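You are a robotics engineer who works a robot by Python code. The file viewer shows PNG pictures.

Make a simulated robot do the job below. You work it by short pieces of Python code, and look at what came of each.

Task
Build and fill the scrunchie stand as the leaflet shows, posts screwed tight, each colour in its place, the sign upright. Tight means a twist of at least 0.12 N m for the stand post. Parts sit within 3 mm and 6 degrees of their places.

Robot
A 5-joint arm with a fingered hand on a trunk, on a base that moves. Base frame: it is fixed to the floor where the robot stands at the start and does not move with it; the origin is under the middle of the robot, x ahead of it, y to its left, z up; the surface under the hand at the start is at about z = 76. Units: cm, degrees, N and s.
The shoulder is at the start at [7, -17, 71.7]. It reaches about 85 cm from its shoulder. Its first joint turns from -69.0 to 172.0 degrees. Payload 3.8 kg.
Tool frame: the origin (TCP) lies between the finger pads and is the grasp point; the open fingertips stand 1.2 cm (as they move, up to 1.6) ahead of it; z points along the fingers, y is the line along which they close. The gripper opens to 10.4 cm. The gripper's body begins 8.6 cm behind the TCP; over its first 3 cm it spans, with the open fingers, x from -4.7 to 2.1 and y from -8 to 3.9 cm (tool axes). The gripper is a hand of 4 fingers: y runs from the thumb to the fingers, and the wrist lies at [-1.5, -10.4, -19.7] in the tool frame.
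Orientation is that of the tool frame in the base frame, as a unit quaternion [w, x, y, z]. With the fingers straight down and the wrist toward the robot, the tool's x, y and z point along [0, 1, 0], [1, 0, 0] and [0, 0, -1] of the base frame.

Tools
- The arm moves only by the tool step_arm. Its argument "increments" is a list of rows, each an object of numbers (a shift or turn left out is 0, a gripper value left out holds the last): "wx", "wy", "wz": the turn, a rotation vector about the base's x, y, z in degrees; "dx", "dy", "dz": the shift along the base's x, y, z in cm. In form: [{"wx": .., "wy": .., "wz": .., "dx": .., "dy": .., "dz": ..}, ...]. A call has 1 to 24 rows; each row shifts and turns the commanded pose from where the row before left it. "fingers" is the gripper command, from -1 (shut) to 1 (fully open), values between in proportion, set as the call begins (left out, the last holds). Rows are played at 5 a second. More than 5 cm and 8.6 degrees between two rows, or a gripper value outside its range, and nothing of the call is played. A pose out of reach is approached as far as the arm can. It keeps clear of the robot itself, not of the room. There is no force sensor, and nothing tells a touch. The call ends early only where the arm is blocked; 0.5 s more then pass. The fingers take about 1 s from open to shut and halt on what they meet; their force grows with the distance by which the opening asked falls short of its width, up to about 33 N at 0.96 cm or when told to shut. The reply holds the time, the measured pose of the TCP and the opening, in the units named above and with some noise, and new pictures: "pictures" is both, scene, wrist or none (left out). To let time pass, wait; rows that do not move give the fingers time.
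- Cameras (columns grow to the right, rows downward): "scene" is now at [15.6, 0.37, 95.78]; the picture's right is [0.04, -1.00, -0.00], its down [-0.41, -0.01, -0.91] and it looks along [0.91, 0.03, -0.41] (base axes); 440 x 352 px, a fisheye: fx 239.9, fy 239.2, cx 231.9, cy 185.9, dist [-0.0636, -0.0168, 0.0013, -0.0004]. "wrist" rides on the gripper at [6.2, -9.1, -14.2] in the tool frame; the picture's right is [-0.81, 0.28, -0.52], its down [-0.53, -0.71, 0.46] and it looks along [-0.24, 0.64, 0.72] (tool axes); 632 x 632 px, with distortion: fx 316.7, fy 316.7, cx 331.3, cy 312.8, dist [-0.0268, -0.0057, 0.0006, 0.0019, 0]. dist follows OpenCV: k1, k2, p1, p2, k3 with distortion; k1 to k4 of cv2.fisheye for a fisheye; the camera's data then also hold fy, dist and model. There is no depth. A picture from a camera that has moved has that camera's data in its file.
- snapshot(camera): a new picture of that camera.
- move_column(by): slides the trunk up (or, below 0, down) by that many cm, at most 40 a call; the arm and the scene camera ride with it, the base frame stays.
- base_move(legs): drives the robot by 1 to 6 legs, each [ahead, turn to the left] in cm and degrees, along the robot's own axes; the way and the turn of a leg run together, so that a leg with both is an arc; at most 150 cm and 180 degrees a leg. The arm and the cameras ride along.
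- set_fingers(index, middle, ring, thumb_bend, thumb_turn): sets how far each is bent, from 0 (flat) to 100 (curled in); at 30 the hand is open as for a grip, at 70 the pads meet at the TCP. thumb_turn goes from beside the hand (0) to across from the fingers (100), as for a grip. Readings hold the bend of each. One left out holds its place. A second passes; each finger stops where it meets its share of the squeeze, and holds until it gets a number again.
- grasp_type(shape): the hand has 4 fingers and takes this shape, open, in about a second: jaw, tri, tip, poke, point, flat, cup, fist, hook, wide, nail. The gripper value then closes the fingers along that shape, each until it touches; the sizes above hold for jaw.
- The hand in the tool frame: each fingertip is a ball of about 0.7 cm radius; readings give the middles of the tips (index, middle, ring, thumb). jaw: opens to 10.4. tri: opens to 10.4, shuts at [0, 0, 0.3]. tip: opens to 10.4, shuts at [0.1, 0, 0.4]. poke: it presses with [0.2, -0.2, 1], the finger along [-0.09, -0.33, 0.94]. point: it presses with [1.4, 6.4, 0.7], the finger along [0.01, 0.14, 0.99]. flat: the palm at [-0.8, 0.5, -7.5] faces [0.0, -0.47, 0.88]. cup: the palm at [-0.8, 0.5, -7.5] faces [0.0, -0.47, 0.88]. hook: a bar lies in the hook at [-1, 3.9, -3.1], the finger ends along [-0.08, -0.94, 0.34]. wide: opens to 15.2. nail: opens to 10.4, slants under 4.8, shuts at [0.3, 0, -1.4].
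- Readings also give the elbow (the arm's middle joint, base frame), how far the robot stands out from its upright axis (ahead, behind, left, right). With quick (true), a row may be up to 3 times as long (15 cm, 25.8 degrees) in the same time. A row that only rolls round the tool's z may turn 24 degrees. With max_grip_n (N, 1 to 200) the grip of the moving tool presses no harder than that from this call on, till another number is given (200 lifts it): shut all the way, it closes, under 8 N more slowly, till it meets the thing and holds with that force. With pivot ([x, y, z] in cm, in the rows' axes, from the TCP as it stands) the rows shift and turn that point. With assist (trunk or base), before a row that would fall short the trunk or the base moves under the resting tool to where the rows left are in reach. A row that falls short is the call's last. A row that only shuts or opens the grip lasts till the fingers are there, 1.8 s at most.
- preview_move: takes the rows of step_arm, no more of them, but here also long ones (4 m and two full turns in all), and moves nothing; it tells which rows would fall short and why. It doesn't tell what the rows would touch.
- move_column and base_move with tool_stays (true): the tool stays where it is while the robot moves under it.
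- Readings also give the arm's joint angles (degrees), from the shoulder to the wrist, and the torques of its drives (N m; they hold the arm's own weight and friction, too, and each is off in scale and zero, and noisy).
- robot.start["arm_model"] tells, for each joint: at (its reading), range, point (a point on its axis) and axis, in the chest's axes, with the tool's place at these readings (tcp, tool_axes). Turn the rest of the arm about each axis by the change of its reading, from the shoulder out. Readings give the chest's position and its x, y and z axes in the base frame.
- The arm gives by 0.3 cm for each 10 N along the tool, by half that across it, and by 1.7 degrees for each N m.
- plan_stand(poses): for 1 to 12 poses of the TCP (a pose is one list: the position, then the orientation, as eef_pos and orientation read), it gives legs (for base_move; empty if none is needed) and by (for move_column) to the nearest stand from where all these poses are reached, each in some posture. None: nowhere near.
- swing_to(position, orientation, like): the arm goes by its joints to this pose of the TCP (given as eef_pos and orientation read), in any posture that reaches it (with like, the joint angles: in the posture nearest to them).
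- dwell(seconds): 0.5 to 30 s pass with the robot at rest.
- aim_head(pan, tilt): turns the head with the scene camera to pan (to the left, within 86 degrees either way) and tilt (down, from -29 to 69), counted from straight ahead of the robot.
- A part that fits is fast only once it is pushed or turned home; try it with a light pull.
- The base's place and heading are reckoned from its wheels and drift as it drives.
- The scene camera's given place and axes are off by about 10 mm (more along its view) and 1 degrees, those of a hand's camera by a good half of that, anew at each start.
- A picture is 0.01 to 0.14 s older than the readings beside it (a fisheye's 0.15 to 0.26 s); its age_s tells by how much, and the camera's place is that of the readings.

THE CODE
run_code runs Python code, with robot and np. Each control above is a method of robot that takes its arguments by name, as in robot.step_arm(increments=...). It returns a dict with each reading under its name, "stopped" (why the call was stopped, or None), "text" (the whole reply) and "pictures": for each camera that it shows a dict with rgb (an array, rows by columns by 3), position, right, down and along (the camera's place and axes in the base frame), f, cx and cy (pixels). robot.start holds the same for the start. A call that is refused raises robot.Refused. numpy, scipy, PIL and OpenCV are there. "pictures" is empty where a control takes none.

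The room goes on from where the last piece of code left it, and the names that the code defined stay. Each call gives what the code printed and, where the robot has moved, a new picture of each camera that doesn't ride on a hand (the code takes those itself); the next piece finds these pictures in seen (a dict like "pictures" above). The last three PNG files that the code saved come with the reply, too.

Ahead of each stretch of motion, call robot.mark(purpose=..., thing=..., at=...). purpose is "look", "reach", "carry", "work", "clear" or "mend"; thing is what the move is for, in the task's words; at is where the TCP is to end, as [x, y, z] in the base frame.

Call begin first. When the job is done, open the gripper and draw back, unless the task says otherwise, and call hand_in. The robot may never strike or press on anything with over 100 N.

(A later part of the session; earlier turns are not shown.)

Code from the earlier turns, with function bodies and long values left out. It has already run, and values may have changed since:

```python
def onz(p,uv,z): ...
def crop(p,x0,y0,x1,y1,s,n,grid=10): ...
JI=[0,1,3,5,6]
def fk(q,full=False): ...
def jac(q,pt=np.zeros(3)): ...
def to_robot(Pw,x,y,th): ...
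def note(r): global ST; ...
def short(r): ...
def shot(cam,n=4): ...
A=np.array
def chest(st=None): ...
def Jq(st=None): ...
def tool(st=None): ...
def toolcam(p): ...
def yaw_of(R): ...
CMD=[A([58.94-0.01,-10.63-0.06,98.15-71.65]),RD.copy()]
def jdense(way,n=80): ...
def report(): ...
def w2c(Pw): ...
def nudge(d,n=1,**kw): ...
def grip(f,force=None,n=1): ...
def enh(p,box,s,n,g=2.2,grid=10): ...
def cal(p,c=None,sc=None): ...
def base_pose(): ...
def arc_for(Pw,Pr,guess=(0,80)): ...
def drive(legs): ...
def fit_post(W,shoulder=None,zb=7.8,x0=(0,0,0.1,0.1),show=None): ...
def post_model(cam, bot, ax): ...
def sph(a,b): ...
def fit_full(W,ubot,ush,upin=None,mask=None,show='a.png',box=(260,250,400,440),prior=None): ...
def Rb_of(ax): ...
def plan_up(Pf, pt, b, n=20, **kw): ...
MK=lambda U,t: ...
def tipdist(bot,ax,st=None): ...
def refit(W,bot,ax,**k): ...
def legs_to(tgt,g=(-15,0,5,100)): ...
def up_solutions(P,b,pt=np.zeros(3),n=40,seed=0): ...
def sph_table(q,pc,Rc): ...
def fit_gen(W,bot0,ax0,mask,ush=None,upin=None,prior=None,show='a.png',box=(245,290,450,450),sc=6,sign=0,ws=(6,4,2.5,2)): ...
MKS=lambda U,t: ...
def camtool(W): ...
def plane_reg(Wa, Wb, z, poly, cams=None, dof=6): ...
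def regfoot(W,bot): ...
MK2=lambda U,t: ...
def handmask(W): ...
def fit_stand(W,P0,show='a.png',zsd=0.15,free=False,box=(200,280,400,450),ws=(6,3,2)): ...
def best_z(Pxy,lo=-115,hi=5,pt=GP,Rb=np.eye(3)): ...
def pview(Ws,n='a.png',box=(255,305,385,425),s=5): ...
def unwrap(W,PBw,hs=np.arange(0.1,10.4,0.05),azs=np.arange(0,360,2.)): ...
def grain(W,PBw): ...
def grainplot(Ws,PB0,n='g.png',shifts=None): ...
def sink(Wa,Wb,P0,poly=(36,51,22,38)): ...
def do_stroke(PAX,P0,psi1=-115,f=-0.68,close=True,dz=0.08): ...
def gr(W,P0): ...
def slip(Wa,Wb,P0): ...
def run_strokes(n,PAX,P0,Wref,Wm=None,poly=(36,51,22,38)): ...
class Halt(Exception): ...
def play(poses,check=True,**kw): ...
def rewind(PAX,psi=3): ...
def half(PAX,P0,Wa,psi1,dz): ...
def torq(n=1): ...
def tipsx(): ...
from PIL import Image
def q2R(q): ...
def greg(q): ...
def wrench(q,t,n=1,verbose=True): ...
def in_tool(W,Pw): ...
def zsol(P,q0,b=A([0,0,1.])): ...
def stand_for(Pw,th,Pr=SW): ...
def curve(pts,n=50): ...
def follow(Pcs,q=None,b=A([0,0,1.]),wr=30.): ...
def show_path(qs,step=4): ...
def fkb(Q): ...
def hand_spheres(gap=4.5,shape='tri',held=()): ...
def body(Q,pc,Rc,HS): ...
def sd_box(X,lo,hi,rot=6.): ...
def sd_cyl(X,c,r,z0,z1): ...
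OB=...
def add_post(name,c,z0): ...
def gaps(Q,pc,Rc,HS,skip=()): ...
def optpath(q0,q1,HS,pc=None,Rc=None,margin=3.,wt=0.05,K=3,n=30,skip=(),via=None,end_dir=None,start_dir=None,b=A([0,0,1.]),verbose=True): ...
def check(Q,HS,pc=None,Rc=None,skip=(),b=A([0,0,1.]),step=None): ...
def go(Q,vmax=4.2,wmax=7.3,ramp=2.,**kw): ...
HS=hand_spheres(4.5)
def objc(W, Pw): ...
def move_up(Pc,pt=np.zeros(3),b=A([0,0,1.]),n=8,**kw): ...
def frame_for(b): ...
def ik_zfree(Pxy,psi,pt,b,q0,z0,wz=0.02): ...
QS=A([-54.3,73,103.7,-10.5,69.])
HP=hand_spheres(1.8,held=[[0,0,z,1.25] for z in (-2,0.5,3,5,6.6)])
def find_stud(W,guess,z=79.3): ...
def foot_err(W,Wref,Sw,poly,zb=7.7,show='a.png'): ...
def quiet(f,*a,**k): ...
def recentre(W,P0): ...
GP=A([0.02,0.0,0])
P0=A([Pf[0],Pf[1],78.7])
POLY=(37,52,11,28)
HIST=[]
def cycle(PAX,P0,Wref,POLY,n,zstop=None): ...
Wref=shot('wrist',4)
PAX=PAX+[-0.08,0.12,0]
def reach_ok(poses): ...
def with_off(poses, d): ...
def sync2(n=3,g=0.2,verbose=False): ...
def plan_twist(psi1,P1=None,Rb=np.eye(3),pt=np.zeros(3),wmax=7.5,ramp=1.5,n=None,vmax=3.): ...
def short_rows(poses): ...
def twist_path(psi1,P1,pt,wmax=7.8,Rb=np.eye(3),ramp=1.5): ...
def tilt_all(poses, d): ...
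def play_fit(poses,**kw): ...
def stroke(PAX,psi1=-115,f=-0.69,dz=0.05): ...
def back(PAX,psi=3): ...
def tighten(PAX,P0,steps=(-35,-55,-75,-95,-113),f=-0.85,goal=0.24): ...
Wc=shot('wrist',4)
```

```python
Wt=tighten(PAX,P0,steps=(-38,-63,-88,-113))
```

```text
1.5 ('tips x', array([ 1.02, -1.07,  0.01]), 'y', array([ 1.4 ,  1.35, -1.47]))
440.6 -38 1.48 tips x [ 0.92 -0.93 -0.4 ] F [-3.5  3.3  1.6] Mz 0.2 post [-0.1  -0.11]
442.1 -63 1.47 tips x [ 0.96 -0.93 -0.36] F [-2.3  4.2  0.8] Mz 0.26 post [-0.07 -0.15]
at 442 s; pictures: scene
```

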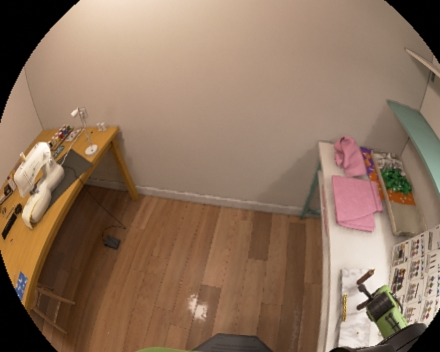

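```python
r=play([tuple(CMD)]+twist_path(-78,PAX,GP,5.5)[1:]); w=wrench(Jq(),A(r['joint torques'])[JI])[0]; W=shot('wrist',4); print(tipsx(),w.round(2))
G=grainplot(Wt+[W],P0); pview(Wt+[W],box=(255,345,335,425),s=7)
```

```text
('tips x', array([ 0.84, -0.83, -0.23]), 'y', array([ 1.55,  1.26, -1.6 ])) [ 4.62  2.37  2.81  0.   -0.04  0.24]
standing post foot [45.02 21.28 78.67] lean [ 0. -0.] res 0.3 48
standing post foot [44.9  21.31 78.67] lean [ 0.  -0.1] res 0.29 48
standing post foot [44.92 21.35 78.66] lean [0. 0.] res 0.32 51
at 443 s; pictures: scene, g.png, t.png, a.png
```

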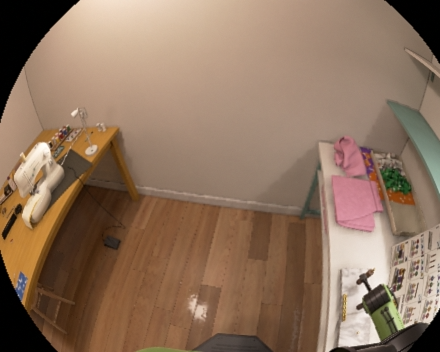

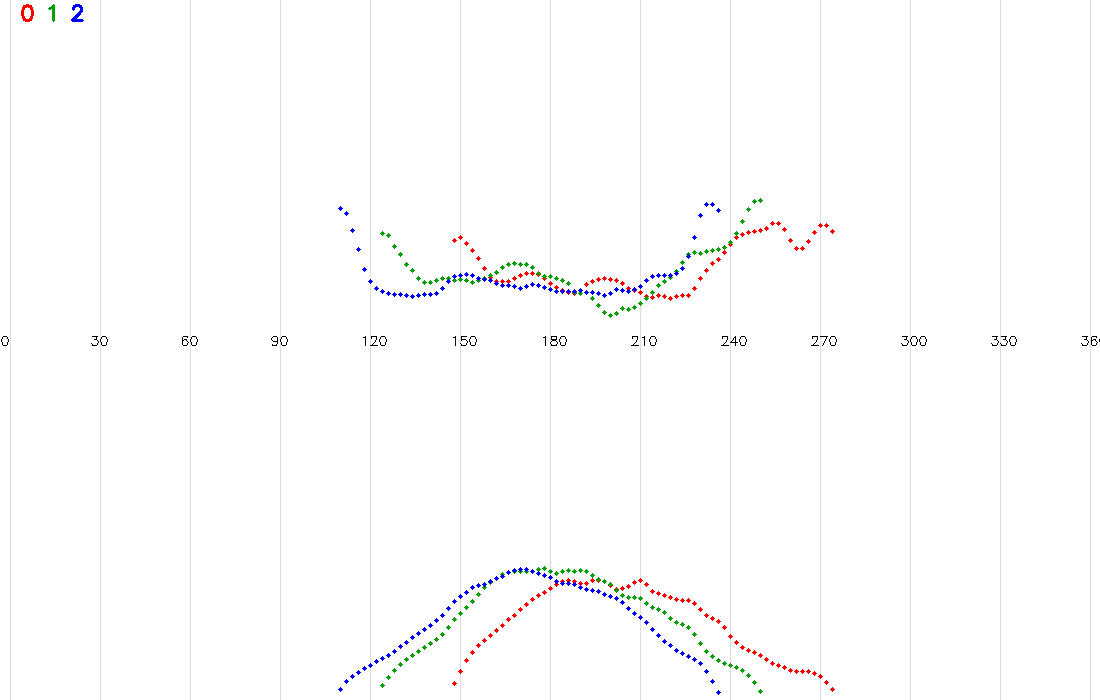

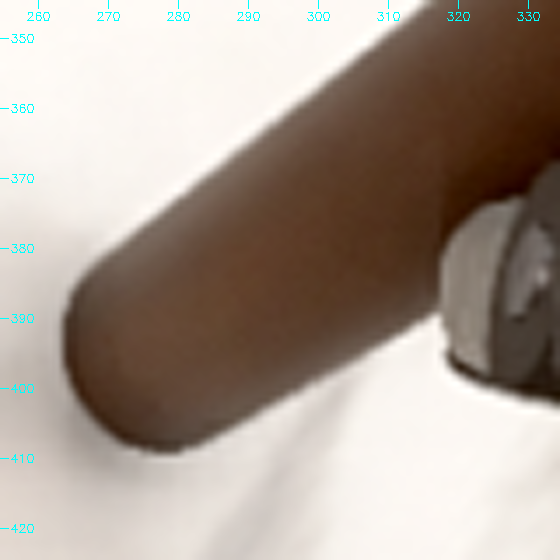

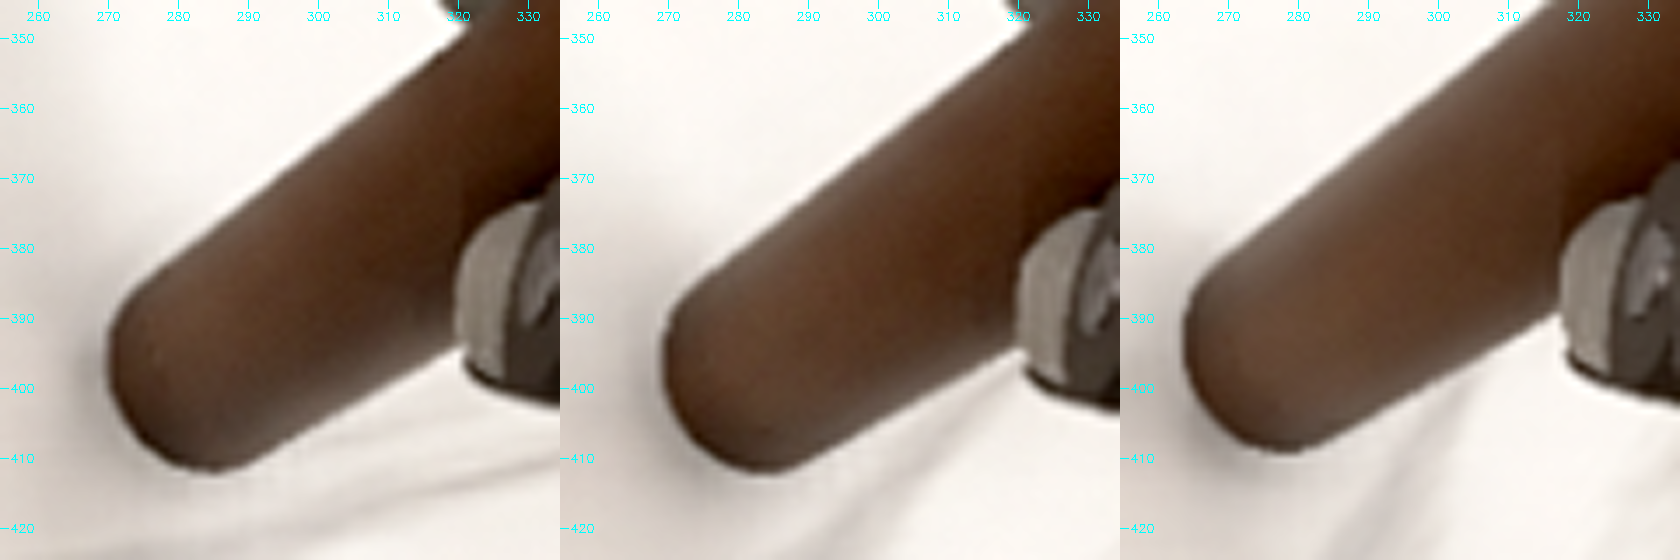

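```python
psi=-78; Wl=[]
for i in range(3):
    psi-=10; d=CMD[1]@A([0.12,-0.03,0]); PAX=PAX+[d[0],d[1],0]
    r=play([tuple(CMD)]+twist_path(psi,PAX,GP,4.5)[1:]); w=wrench(Jq(),A(r['joint torques'])[JI])[0]; W=shot('wrist',2); Wl.append(W)
    print(r['t'],r['finger_gap'],tipsx(),'F',w[:3].round(1),'Mz',w[5].round(3),'post',recentre(W,P0).round(2),A(r['joint torques'])[JI])
    if abs(w[0])>8 or A(r['fingertips'])[3,0]>0.3 or w[5]>0.33: break
```

```text
444.6 1.47 ('tips x', array([ 0.71, -0.95, -0.17]), 'y', array([ 1.66,  0.66, -1.49])) F [13.2  1.9  3.8] Mz 0.319 post [ 0.64 -0.2 ] [7.06 9.27 7.13 2.39 0.91]
at 445 s; pictures: scene
```

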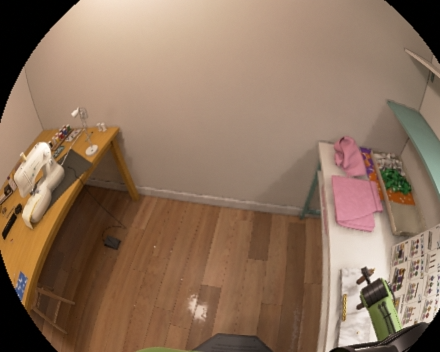

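```python
robot.mark(purpose="clear", thing="stand post (middle)", at=[45.1,21.4,94.0])
r=grip(-0.15); W51=shot('wrist',4); print(tipsx(),recentre(W51,P0).round(2)); sync2(g=0,verbose=True)
add_post('pM',(45.1,21.4),78.1)
Rw_=A([46.2,10.8,79.3]); leg,end=arc_for(Rw_,A([28.2,-43.6]),guess=(-10,0)); print(leg,end,base_pose())
r=note(robot.move_column(by=7.8)); short(r)
W52=shot('wrist',6); Image.fromarray(W52['rgb']).save('w.png')
```

```text
('tips x', array([ 0.73, -0.9 , -0.01]), 'y', array([ 2.9 ,  3.01, -3.1 ])) [ 0.01 -0.38]
sync2 dp [-0.11 -0.01 -0.34] dR [-0.1 -0.1  0.5]
[-12.5117377    2.30923697] (np.float64(10.205418469024368), np.float64(-26.62445858539201), np.float64(103.22138247277063)) (np.float64(7.59), np.float64(-14.39), 100.9121455004086)
t 447.5 stopped None pos [45.22, 21.46, 93.96] q [-0.005, 0.623, 0.782, -0.002] gap 4.44 bend [53.0, 53.0, 95.0, 53.0, 100.0] 
  J [-24.4  39.4 111.6 -90.7 103.7] T [ 0.76  8.67  5.67 -0.26  0.22] robot [7.52, -14.6, 100.7] chest [7.57, -14.5, 144.87] [-0.189, 0.982, -0.0001]
at 447 s; pictures: scene, w.png
```

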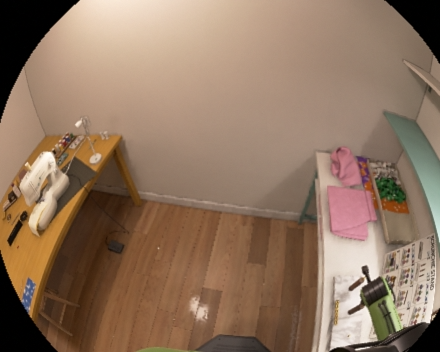

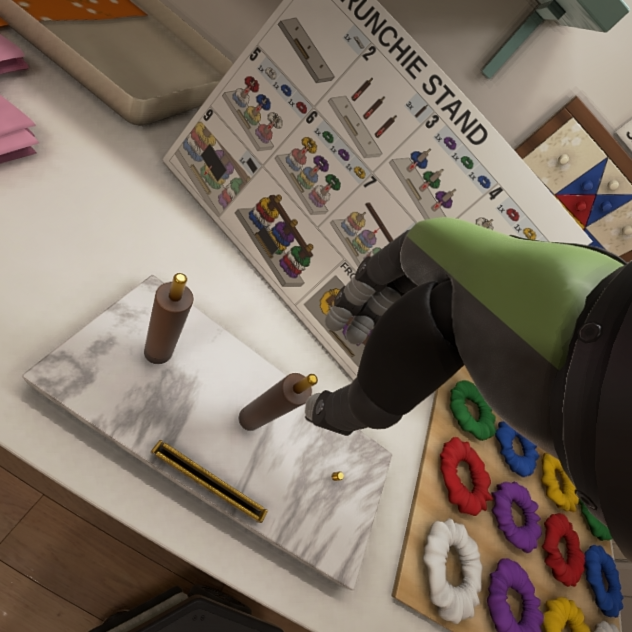

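```python
FL=fit_stand(W52,[44.1,31.9,78.05],show=None,zsd=0.5,ws=(4,2,1.5)); FM=fit_stand(W52,[45.1,21.4,78.05],show=None,zsd=0.5,ws=(4,2,1.5))
Rs,uv=find_stud(W52,Rw_); print(Rs,uv)
S52=shot('scene',6); enh(S52,(270,130,400,352),5,'a.png',g=1.8)
for Pxy in ([28.2,-43.6],[28.1,-42.7],[28.6,-42.7],[27.6,-42.7],[28.2,-43.15]): best_z(A(Pxy),pt=GP,hi=3)
enh(W52,(60,540,420,632),4,'b.png',g=2.5)
```

```text
standing post foot [44.22 31.8  78.13] lean [-0.1 -0. ] res 0.3 94
standing post foot [45.21 21.31 78.18] lean [-0.  0.] res 0.27 83
[46.29796506 10.75511655 79.3       ] [340.6199968  475.24071406]
best z_rel -50.7 tilt 0.74
best z_rel -50.25 tilt 1.17
best z_rel -49.95 tilt 1.08
best z_rel -50.7 tilt 1.41
best z_rel -50.4 tilt 0.86
at 447 s; pictures: a.png, b.png
```

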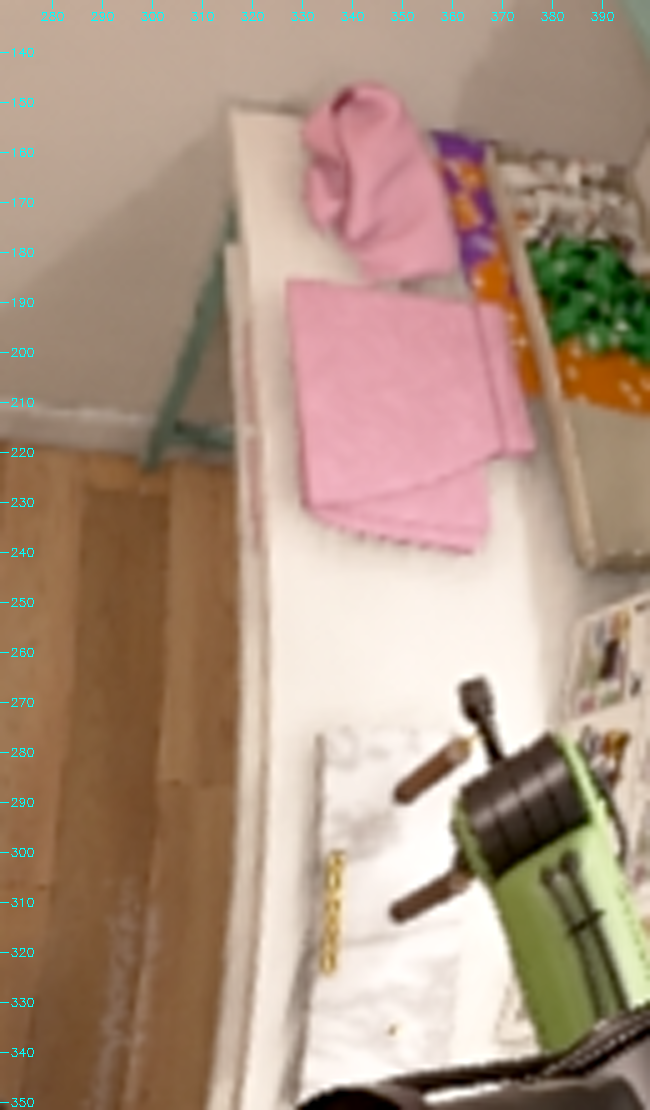

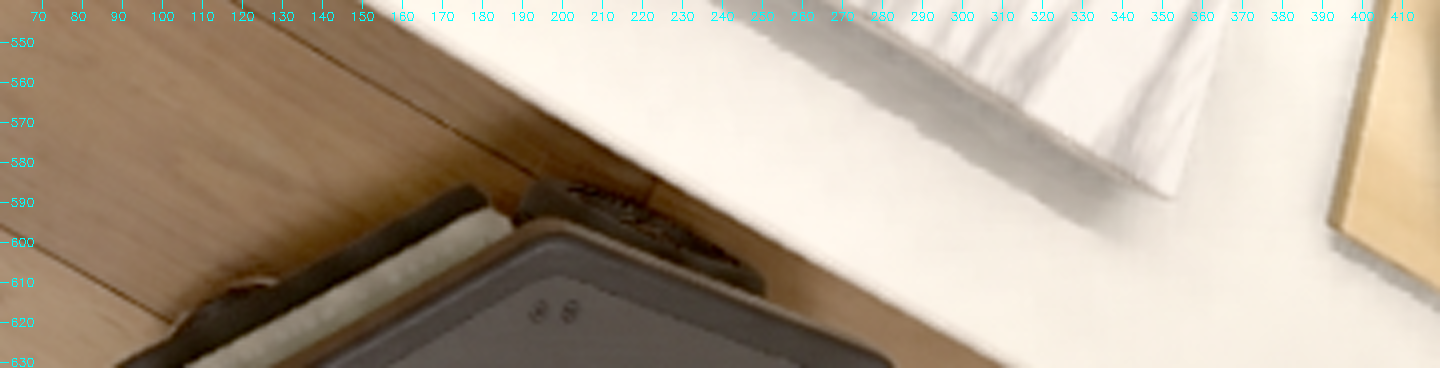

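```python
leg,end=arc_for(Rs,A([28.25,-43.35]),guess=(-10,0)); print(leg,end)
Pr=to_robot([81.25,-5.5,0],*end)
for zr in (-46,-48,-50,-51,-52):
    q=zsol([Pr[0],Pr[1],zr],[-49,63,40,20,100]); print(zr,Pr.round(1),None if q is None else (q.round(0),round(yaw_of(fk(q)[1])+end[2]),np.linalg.svd(np.vstack([jac(q)[2],20*jac(q)[3][:2]]))[1][-1].round(1)))
robot.mark(purpose="reach", thing="stand post (third)", at=[81.3,-5.5,84.6])
r=drive([leg]); W53=shot('wrist',6); Rs,uv=find_stud(W53,Rs); sync2(g=0.3,verbose=True); Rcs=objc(W53,Rs); print(Rs,uv,Rcs); Image.fromarray(W53['rgb']).save('w.png')
```

```text
[-11.79918351   1.37031587] (np.float64(9.93833146219984), np.float64(-26.058767302651987), np.float64(102.26450031564298))
-46 [  4.9 -74.1   0. ] (array([-49.,  64.,  24.,  53.,  80.]), 82, np.float64(6.1))
-48 [  4.9 -74.1   0. ] (array([-48.,  63.,  26.,  47.,  83.]), 76, np.float64(5.3))
-50 [  4.9 -74.1   0. ] (array([-47.,  61.,  29.,  39.,  87.]), 69, np.float64(4.3))
-51 [  4.9 -74.1   0. ] (array([-46.,  60.,  30.,  35.,  89.]), 65, np.float64(3.7))
-52 [  4.9 -74.1   0. ] (array([-46.,  59.,  32.,  30.,  92.]), 60, np.float64(3.0))
t 448.9 stopped None pos [46.82, 11.0, 93.94] q [-0.005, 0.613, 0.79, -0.003] gap 4.44 bend [53.0, 53.0, 95.0, 53.0, 100.0] 
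  J [-24.6  39.5 111.6 -90.5 103.9] T [ 1.    7.61  5.07 -0.31  0.14] robot [10.13, -26.03, 102.3] chest [9.86, -25.66, 144.99] [-0.2123, 0.9772, -0.0029]
base [  9.86 -25.66 102.26]
sync2 dp [-0.19 -0.11  0.3 ] dR [ 0.  -0.3  0.2]
[46.3125995  10.86519317 79.3       ] [252.63206459 419.01182238] [ 27.68684602 -43.28266478 -65.56190823]
at 449 s; pictures: scene, w.png
```

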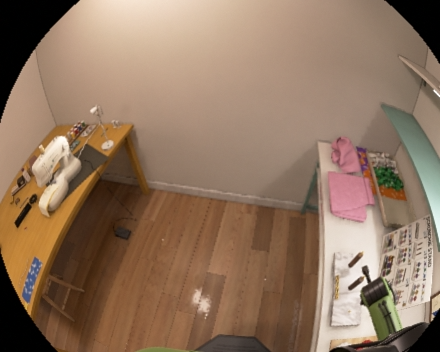

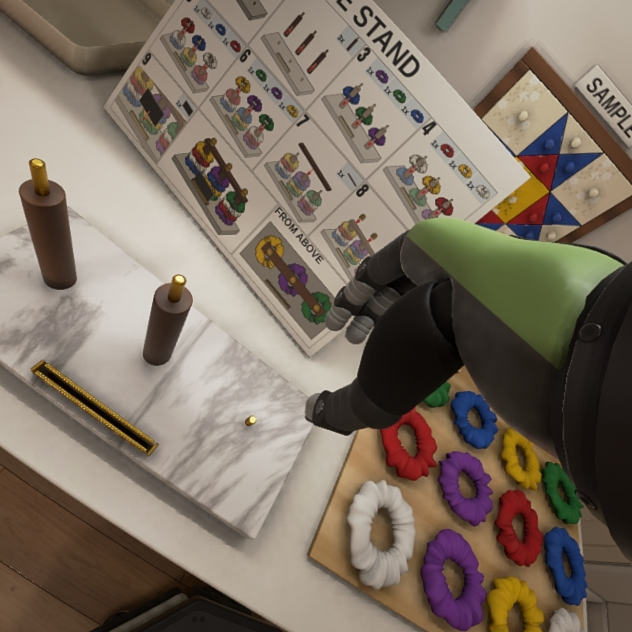

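```python
Rw_=Rs.copy()
add_post('p2',(81.3,-5.4),76.85)
Ph=A([81.3,-5.3,94.0]); qh=zsol(w2c(Ph),[-46,60,30,35,89]); print(w2c(Ph),qh)
Qp=optpath(Jq(),qh,HS,wt=0.012,margin=4.5,verbose=False); check(Qp,HS,step=12)
r=go(Qp); short(r); W54=shot('wrist',6); Image.fromarray(W54['rgb']).save('w.png')
F2=fit_stand(W54,[81.3,-5.4,76.85],show='b.png',box=(215,365,330,495),zsd=0.3,ws=(9,5,3,2,1.5))
```

```text
[  4.87547118 -74.13917156 -50.96858171] [-46.08042864  60.14831707  30.25576768  34.59791327  89.38170446]
gaps {'board': 6.3, 'p2': 4.0} max tilt 14.0 len 45.0
[46.7 11.1 94. ] 14 1.0 [-25.  40. 112. -90. 104.]
[50.1  5.8 91.7] 16 2.0 [-38.  45. 111. -78. 114.]
[53.8  1.3 89.7] 17 3.0 [-49.  50. 107. -64. 123.]
[58.2 -2.2 88.1] 20 6.0 [-57.  55.  98. -48. 129.]
[63.1 -4.1 87.5] 26 9.0 [-61.  60.  87. -29. 130.]
[67.9 -4.2 88.4] 35 13.0 [-62.  63.  74.  -9. 127.]
[72.6 -3.5 90.7] 47 14.0 [-60.  64.  59.  12. 118.]
[76.8 -3.3 93.4] 58 10.0 [-55.  64.  45.  27. 107.]
[80.5 -4.6 94.3] 64 3.0 [-48.  61.  33.  35.  93.]
[81.3 -5.3 94. ] 64 0.0 [-46.  60.  30.  35.  89.]
t 451.9 stopped None pos [81.14, -5.45, 93.83] q [-0.002, 0.219, 0.976, 0.0] gap 4.44 bend [53.0, 53.0, 95.0, 53.0, 100.0] 
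  J [-46.1  60.2  30.8  34.3  89.4] T [-4.2  11.89 -1.93 -0.14  0.17] robot [10.13, -26.03, 102.2] chest [10.02, -26.01, 144.99] [-0.2121, 0.9772, 0.0]
standing post foot [81.48 -5.76 76.78] lean [-0.1 -0. ] res 0.28 79
at 452 s; pictures: scene, w.png, b.png
```

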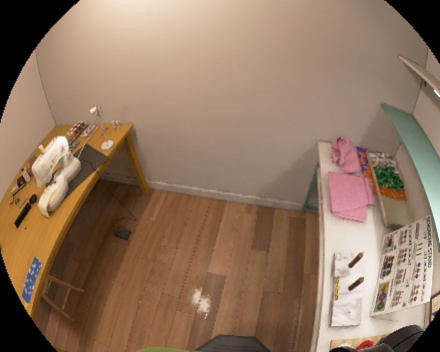

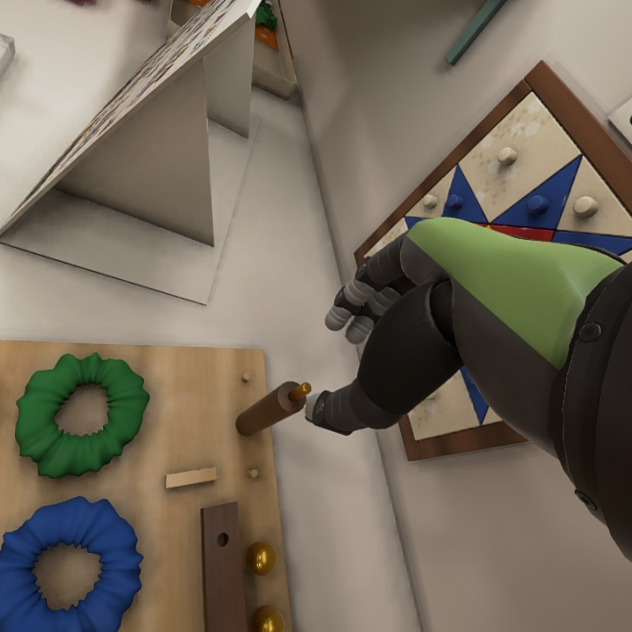

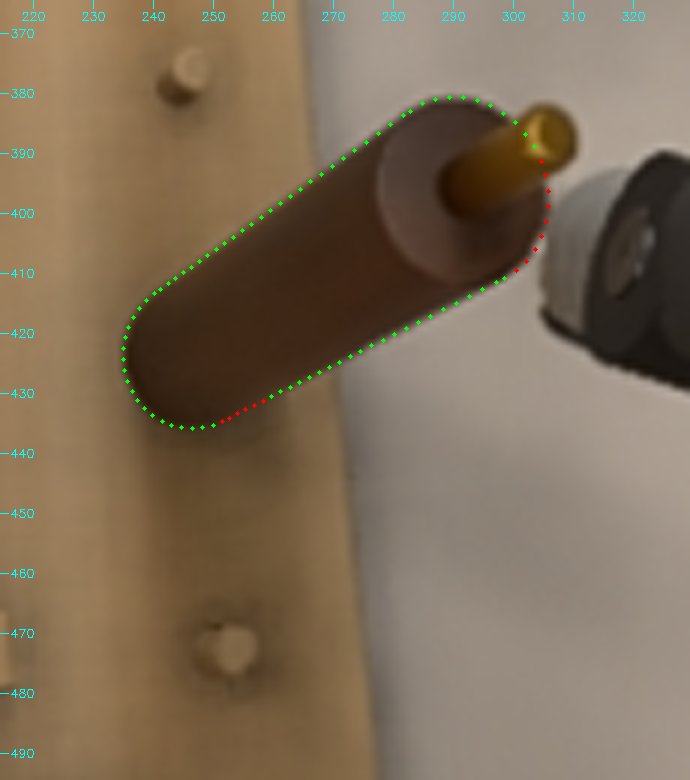

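```python
F2c=objc(W54,F2); GQ=A([0.0,0.0,0]); tg=A([F2c[0],F2c[1],CMD[0][2]-0.3]); qs=move_up(tg,GQ); dz=(F2c[2]+7.65)-tg[2]; print(F2c,dz)
r=go(qs,wmax=5)
r=note(robot.move_column(by=float(dz))); W55=shot('wrist',5)
Pf=fit_stand(W55,F2,show='a.png',zsd=0.1); cc=in_tool(W55,Pf+[0,0,7.5]); print(in_tool(W55,Pf).round(2),cc.round(2))
if np.hypot(cc[0],cc[1])<0.16:
    r=grip(-0.7); print(r['finger_gap'],tipsx(),wrench(Jq(),A(r['joint torques'])[JI])[0].round(2)); W56=shot('wrist',5)
    Pf2=fit_stand(W56,Pf,show=None,zsd=0.05,free=True,ws=(4,2.5,2)); bot,b=fit_post(W56,zb=7.65,show='b.png')
```

```text
[  4.37753893 -74.27696594 -68.02199886] -9.10341715690916
standing post foot [81.35 -5.86 76.83] lean [ 0. -0.] res 0.24 45
[ 0.07 -0.06  7.84] [ 0.09 -0.04  0.34]
1.84 ('tips x', array([ 0.96, -0.94,  0.  ]), 'y', array([ 1.42,  1.45, -1.64])) [-0.02 -0.45 -1.2   0.   -0.   -0.01]
standing post foot [81.5  -5.83 76.84] lean [0.2 1.4] res 0.24 42
post bottom [ 0.02 -0.16  7.65] at tips [0.07 0.08] tilt x,y deg [-0.4 -1.9] res 0.19 49
at 456 s; pictures: scene, a.png, b.png
```

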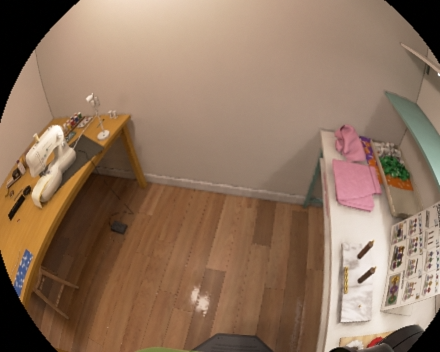

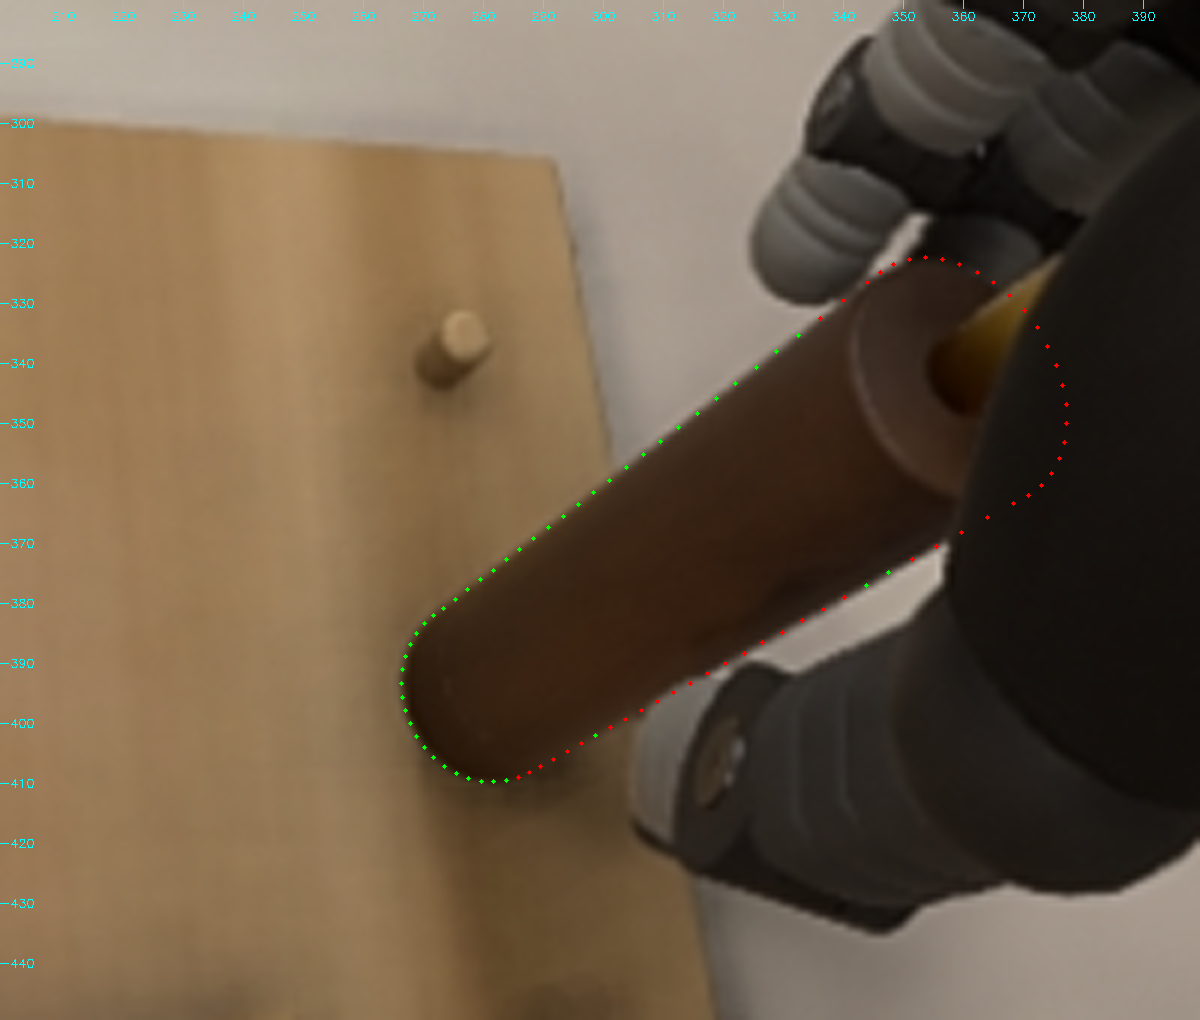

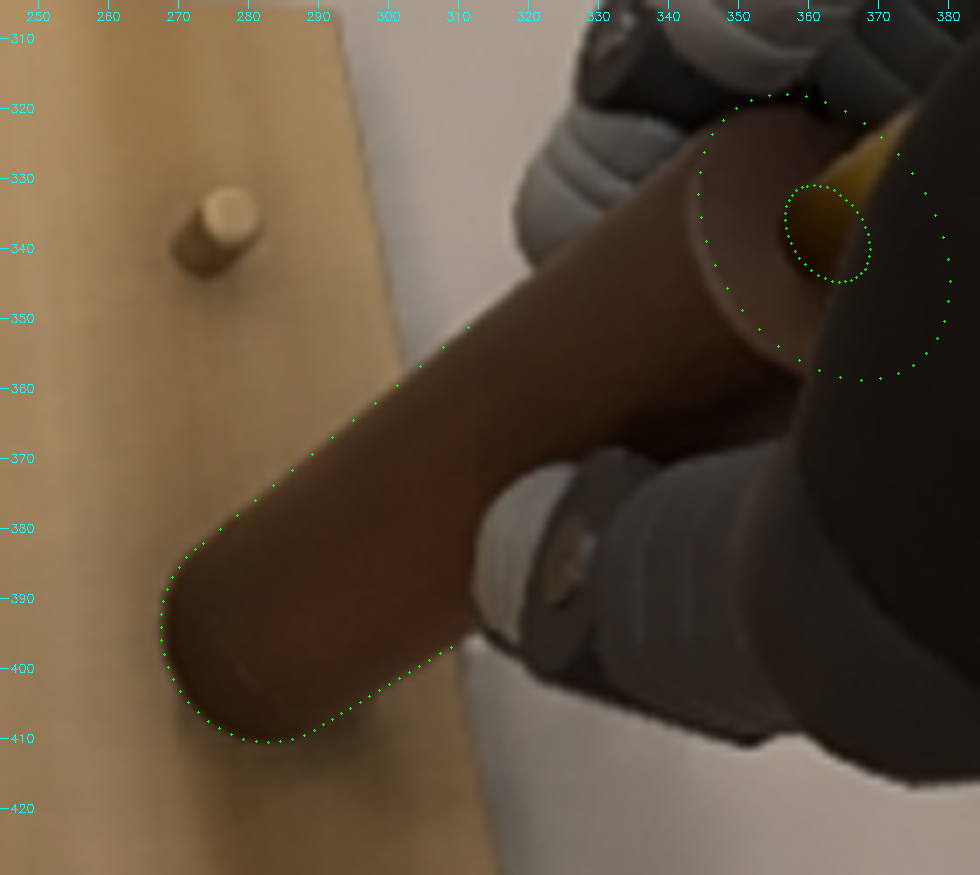

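```python
robot.mark(purpose="carry", thing="stand post (third) to the right stud", at=[46.3,10.8,86.4])
ZB=7.84
r=note(robot.move_column(by=2.0)); W=shot('wrist',3); print(r['finger_gap'],tipsx()); bot,b=fit_post(W,zb=ZB,show='b.png')
if np.hypot(bot[0],bot[1])<0.5 and r['finger_gap']>1.55:
    r=note(robot.move_column(by=5.0)); W57=shot('wrist',4); print(r['finger_gap'],r['chest position']); bot,b=fit_post(W57,zb=ZB,show='a.png')
    del OB['p2']
    qR,Pb,e=ik_zfree(Rcs,0,bot,A([0,0,1.]),QS,-58.4); print(qR.round(1),Pb.round(2),e.round(2))
    Qp=optpath(Jq(),qR,HP,wt=0.03,margin=3.0,verbose=False); check(Qp,HP,step=12)
```

```text
1.61 ('tips x', array([ 0.96, -0.9 ,  0.  ]), 'y', array([ 1.42,  1.45, -1.86]))
post bottom [ 0.07 -0.19  7.84] at tips [0.05 0.05] tilt x,y deg [ 0.1 -1.9] res 0.33 53
1.67 [9.95, -25.97, 142.99]
post bottom [ 0.1  -0.19  7.84] at tips [0.04 0.05] tilt x,y deg [ 0.4 -1.8] res 0.3 53
[-53.   69.6 104.3 -14.3  69.6] [ 27.69 -43.28 -58.69] [-0. -0. -0.]
gaps {'leaf': 5.9, 'table': 6.1, 'marble': 4.5, 'board': 3.0, 'pM': 7.3} max tilt 4.0 len 39.0
[81.5 -5.7 91.6] 62 0.0 [-46.  60.  30.  33.  91.]
[76.8 -4.7 91. ] 80 3.0 [-51.  61.  39.  37.  80.]
[72.  -3.7 90.7] 96 4.0 [-55.  63.  47.  40.  70.]
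[67.3 -2.3 90.6] 108 4.0 [-58.  66.  56.  40.  62.]
[62.9 -0.4 90.5] 117 4.0 [-60.  68.  65.  37.  58.]
[58.7  2.1 90.4] 121 3.0 [-61.  71.  74.  30.  57.]
[54.8  4.9 90.4] 120 3.0 [-60.  73.  83.  19.  59.]
[51.   7.6 90.9] 114 2.0 [-58.  73.  93.   5.  63.]
[47.3 10.  91.8] 105 1.0 [-54.  71. 102. -10.  68.]
[46.4 10.5 92.1] 102 0.0 [-53.  70. 104. -14.  70.]
at 458 s; pictures: scene, b.png, a.png
```

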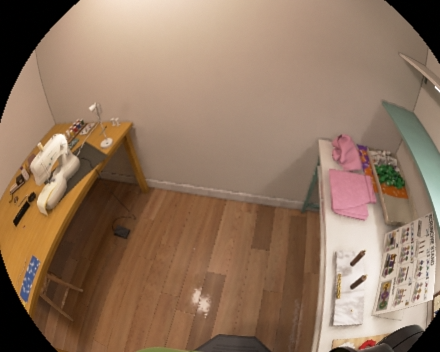

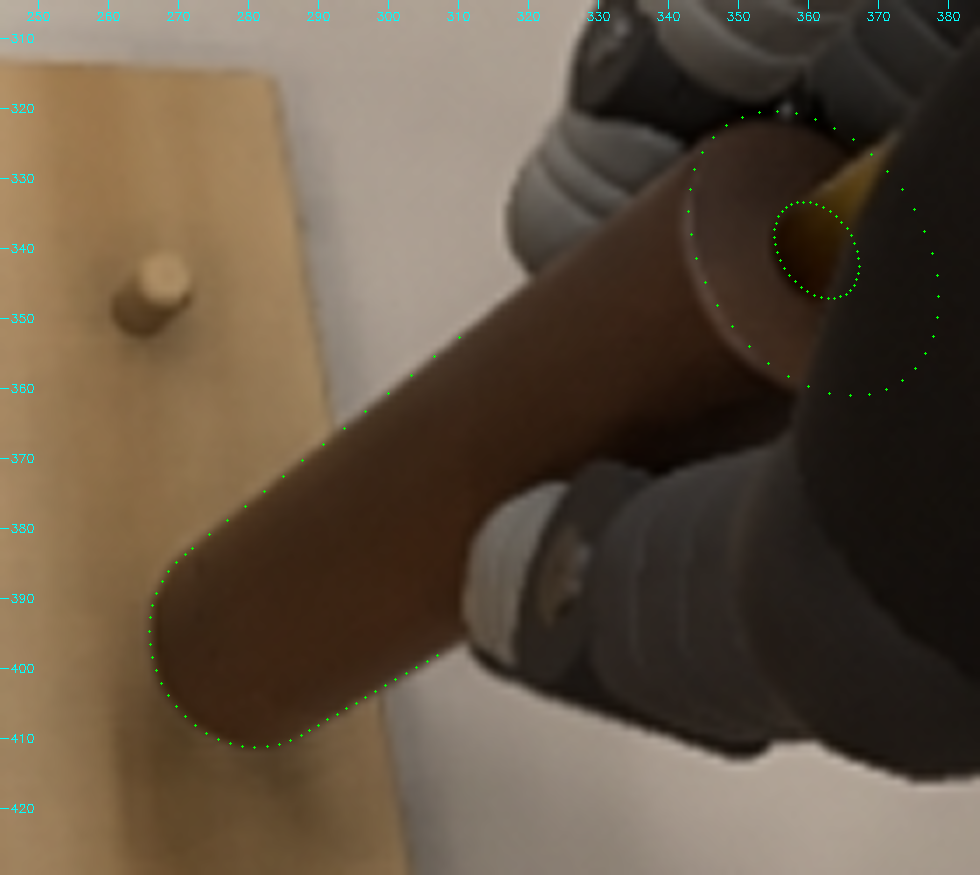

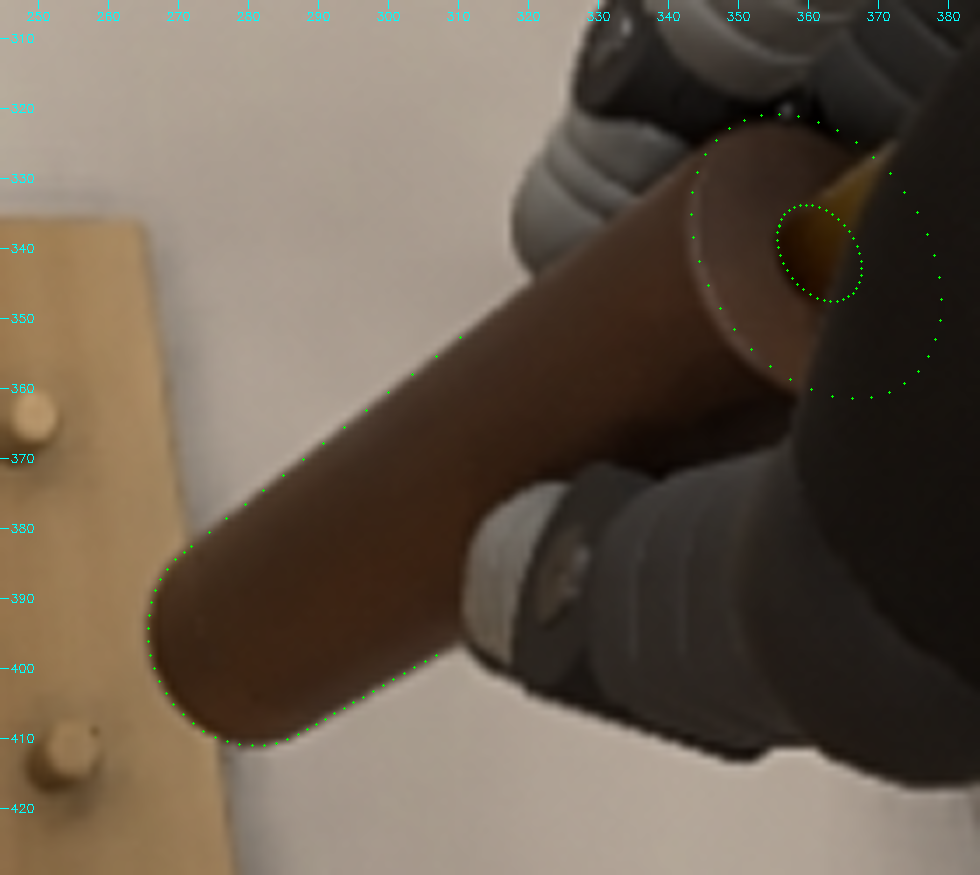

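```python
qR,Pb,e=ik_zfree(Rcs,0,bot,A([0,-0.024,1.]),QS,-58.4); print(qR.round(1),Pb.round(2))
Qp=optpath(Jq(),qR,HP,wt=0.03,margin=3.3)
r=go(Qp,vmax=3.8,wmax=6.5,ramp=2.5); report(); W58=shot('wrist',6); bot,b=fit_post(W58,zb=ZB,show='a.png')
Rs,uv=find_stud(W58,Rw_); Rt=toolcam(W58); st=in_tool(W58,Rs); print(uv,Rs.round(2),'stud-foot world',(Rt@(st-bot)).round(2),'post lean',np.degrees((Rt@b)[:2]).round(1)); crop(W58,235,380,305,435,10,'b.png')
```

```text
[-51.6  66.3 102.9 -12.9  66.3] [ 27.69 -43.28 -59.41]
gaps {'leaf': 6.5, 'table': 6.3, 'marble': 4.5, 'slot': 8.0, 'board': 3.2, 'pM': 7.1} max tilt 4.0 len 39.0
meas-cmd [0.31 0.1  0.12] [ 0.  -0.1  0. ] meas-fk [ 0.04  0.1  -0.06] [0.1 0.  0. ] yaw 102.3 z axis [-0.007  0.025 -1.   ]
post bottom [ 0.16 -0.21  7.84] at tips [0.03 0.04] tilt x,y deg [ 1.  -1.9] res 0.28 53
[262.411624   406.36520559] [46.08 10.88 79.3 ] stud-foot world [ 0.06  0.36 -4.2 ] post lean [-1.  -0.6]
at 462 s; pictures: scene, a.png, b.png
```

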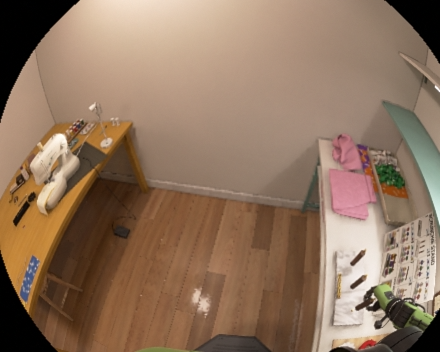

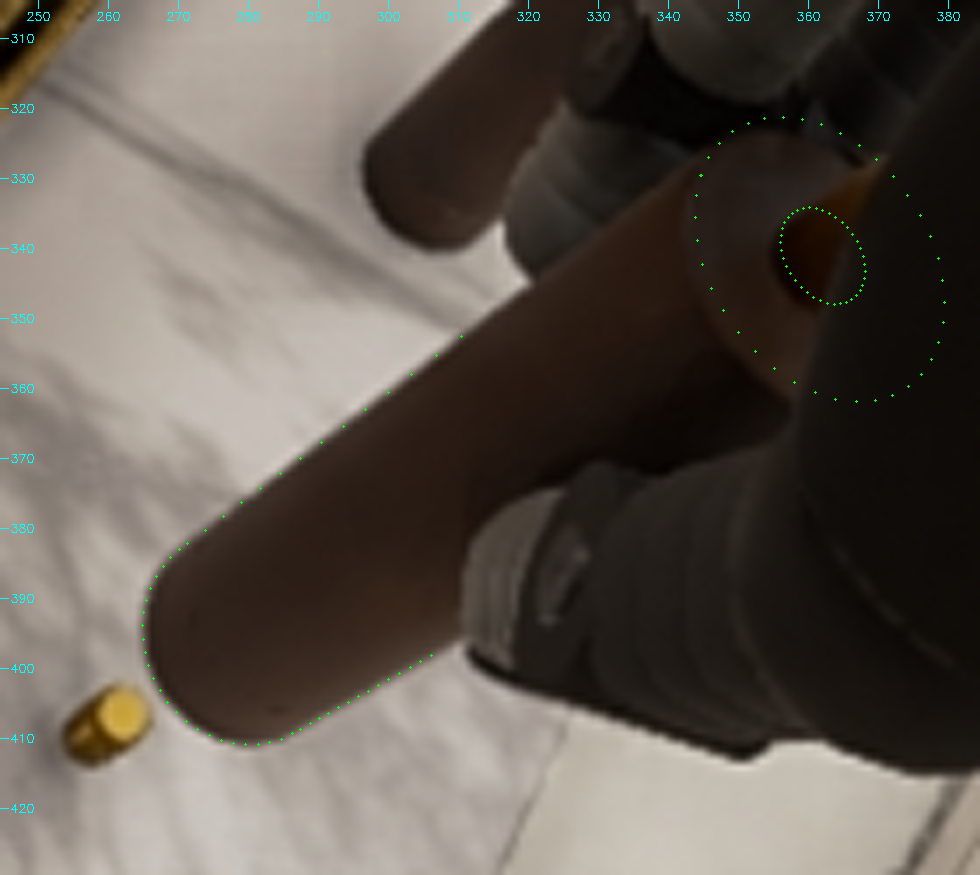

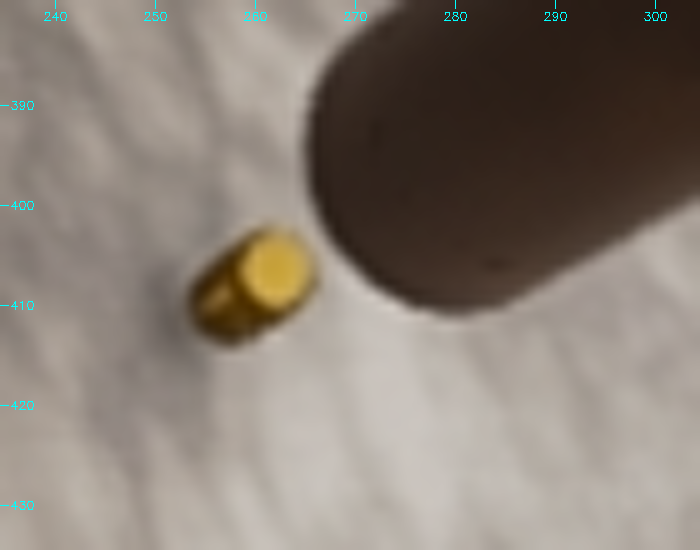

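```python
ZB=7.9; Rs=onz(cal(W58),A([[262.1,406.3]]),79.3)[0]; bot,b=fit_post(W58,zb=ZB); e=toolcam(W58)@(in_tool(W58,Rs)-bot); print(e.round(2))
pc,Rc=chest(); tgt=CMD[0]+CMD[1]@bot+Rc.T@A([e[0]-0.03,e[1],0])
qR,Pb,_=ik_zfree(tgt,0,bot,A([0.005,-0.024,1.]),Jq(),tgt[2]); print(Pb-tgt)
r=go(jdense([Jq(),qR],5),wmax=2,vmax=1)
dz=e[2]-(Pb[2]-tgt[2])+0.45; r=note(robot.move_column(by=float(dz))); POLY=(37,52,5,19)
W59=shot('wrist',5); e,bot,b=foot_err(W59,W58,Rs,(37,52,5,28),zb=ZB); print(r['finger_gap'],tipsx())
```

```text
post bottom [ 0.14 -0.18  7.9 ] at tips [0.04 0.04] tilt x,y deg [ 0.8 -1.7] res 0.29 53
[ 0.02  0.32 -4.14]
[-2.18893657e-07 -3.90078441e-08  2.47456999e-01]
post bottom [ 0.05 -0.33  7.9 ] at tips [0.05 0.06] tilt x,y deg [-0. -3.] res 0.34 53
reg [-0.    0.04 -0.05 -0.09  0.12 -0.14] 17444 0.98
stud-foot [-0.01  0.2  -0.43] lean [ 0.2 -1.3]
1.52 ('tips x', array([ 0.89, -0.74,  0.  ]), 'y', array([ 1.48,  1.39, -1.86]))
at 464 s; pictures: scene, a.png
```

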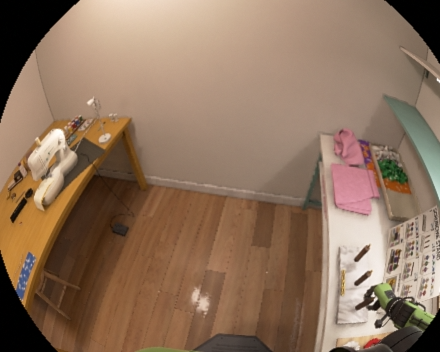

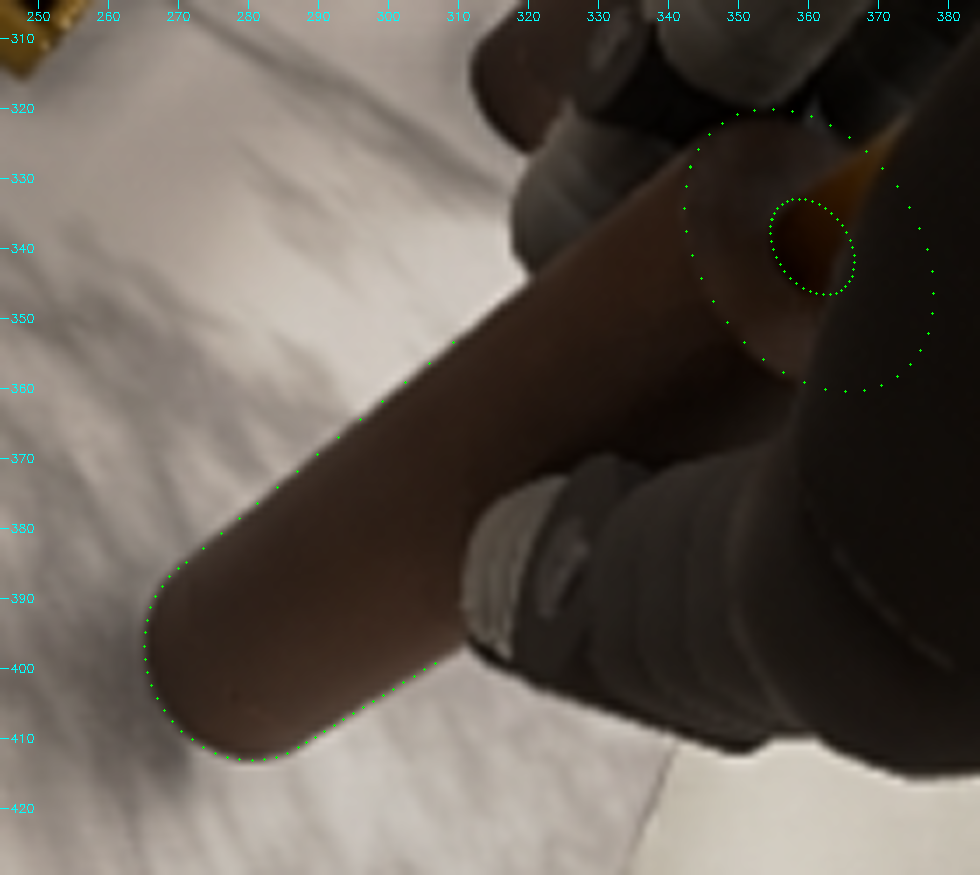

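```python
robot.mark(purpose="carry", thing="stand post (third) onto the right stud", at=[46.2,10.9,86.4])
nudge([0.0,0.17,-0.1],1); r=note(robot.move_column(by=-1.05)); W60=shot('wrist',5); e,bot,b=foot_err(W60,W58,Rs,(37,52,5,28),zb=ZB); print(r['finger_gap'],tipsx(),wrench(Jq(),A(r['joint torques'])[JI])[0].round(2),r['eef_pos'])
Pf=fit_stand(W60,[Rs[0],Rs[1],78.6],show='b.png',zsd=0.3,free=True); print(best_z((CMD[0]+CMD[1]@A([0.05,0.05,0]))[:2],pt=GP,hi=3),CMD[0])
```

```text
post bottom [ 0.11 -0.24  7.9 ] at tips [0.09 0.08] tilt x,y deg [ 0.1 -2.4] res 0.28 53
reg [-0.    0.03 -0.02  0.   -0.01 -0.18] 17312 0.98
stud-foot [-0.03 -0.01  0.73] lean [-0.1 -0.6]
1.63 ('tips x', array([ 0.87, -0.84,  0.13]), 'y', array([ 1.56,  1.53, -1.77])) [-1.04 -4.46 -7.75  0.   -0.01  0.06] [46.37, 10.82, 86.49]
standing post foot [46.09 10.89 78.78] lean [-0.1 -0.5] res 0.2 47
best z_rel -50.55 tilt 0.74
-50.55000000000002 [ 28.16577021 -43.43326831 -51.41633876]
at 466 s; pictures: scene, a.png, b.png
```

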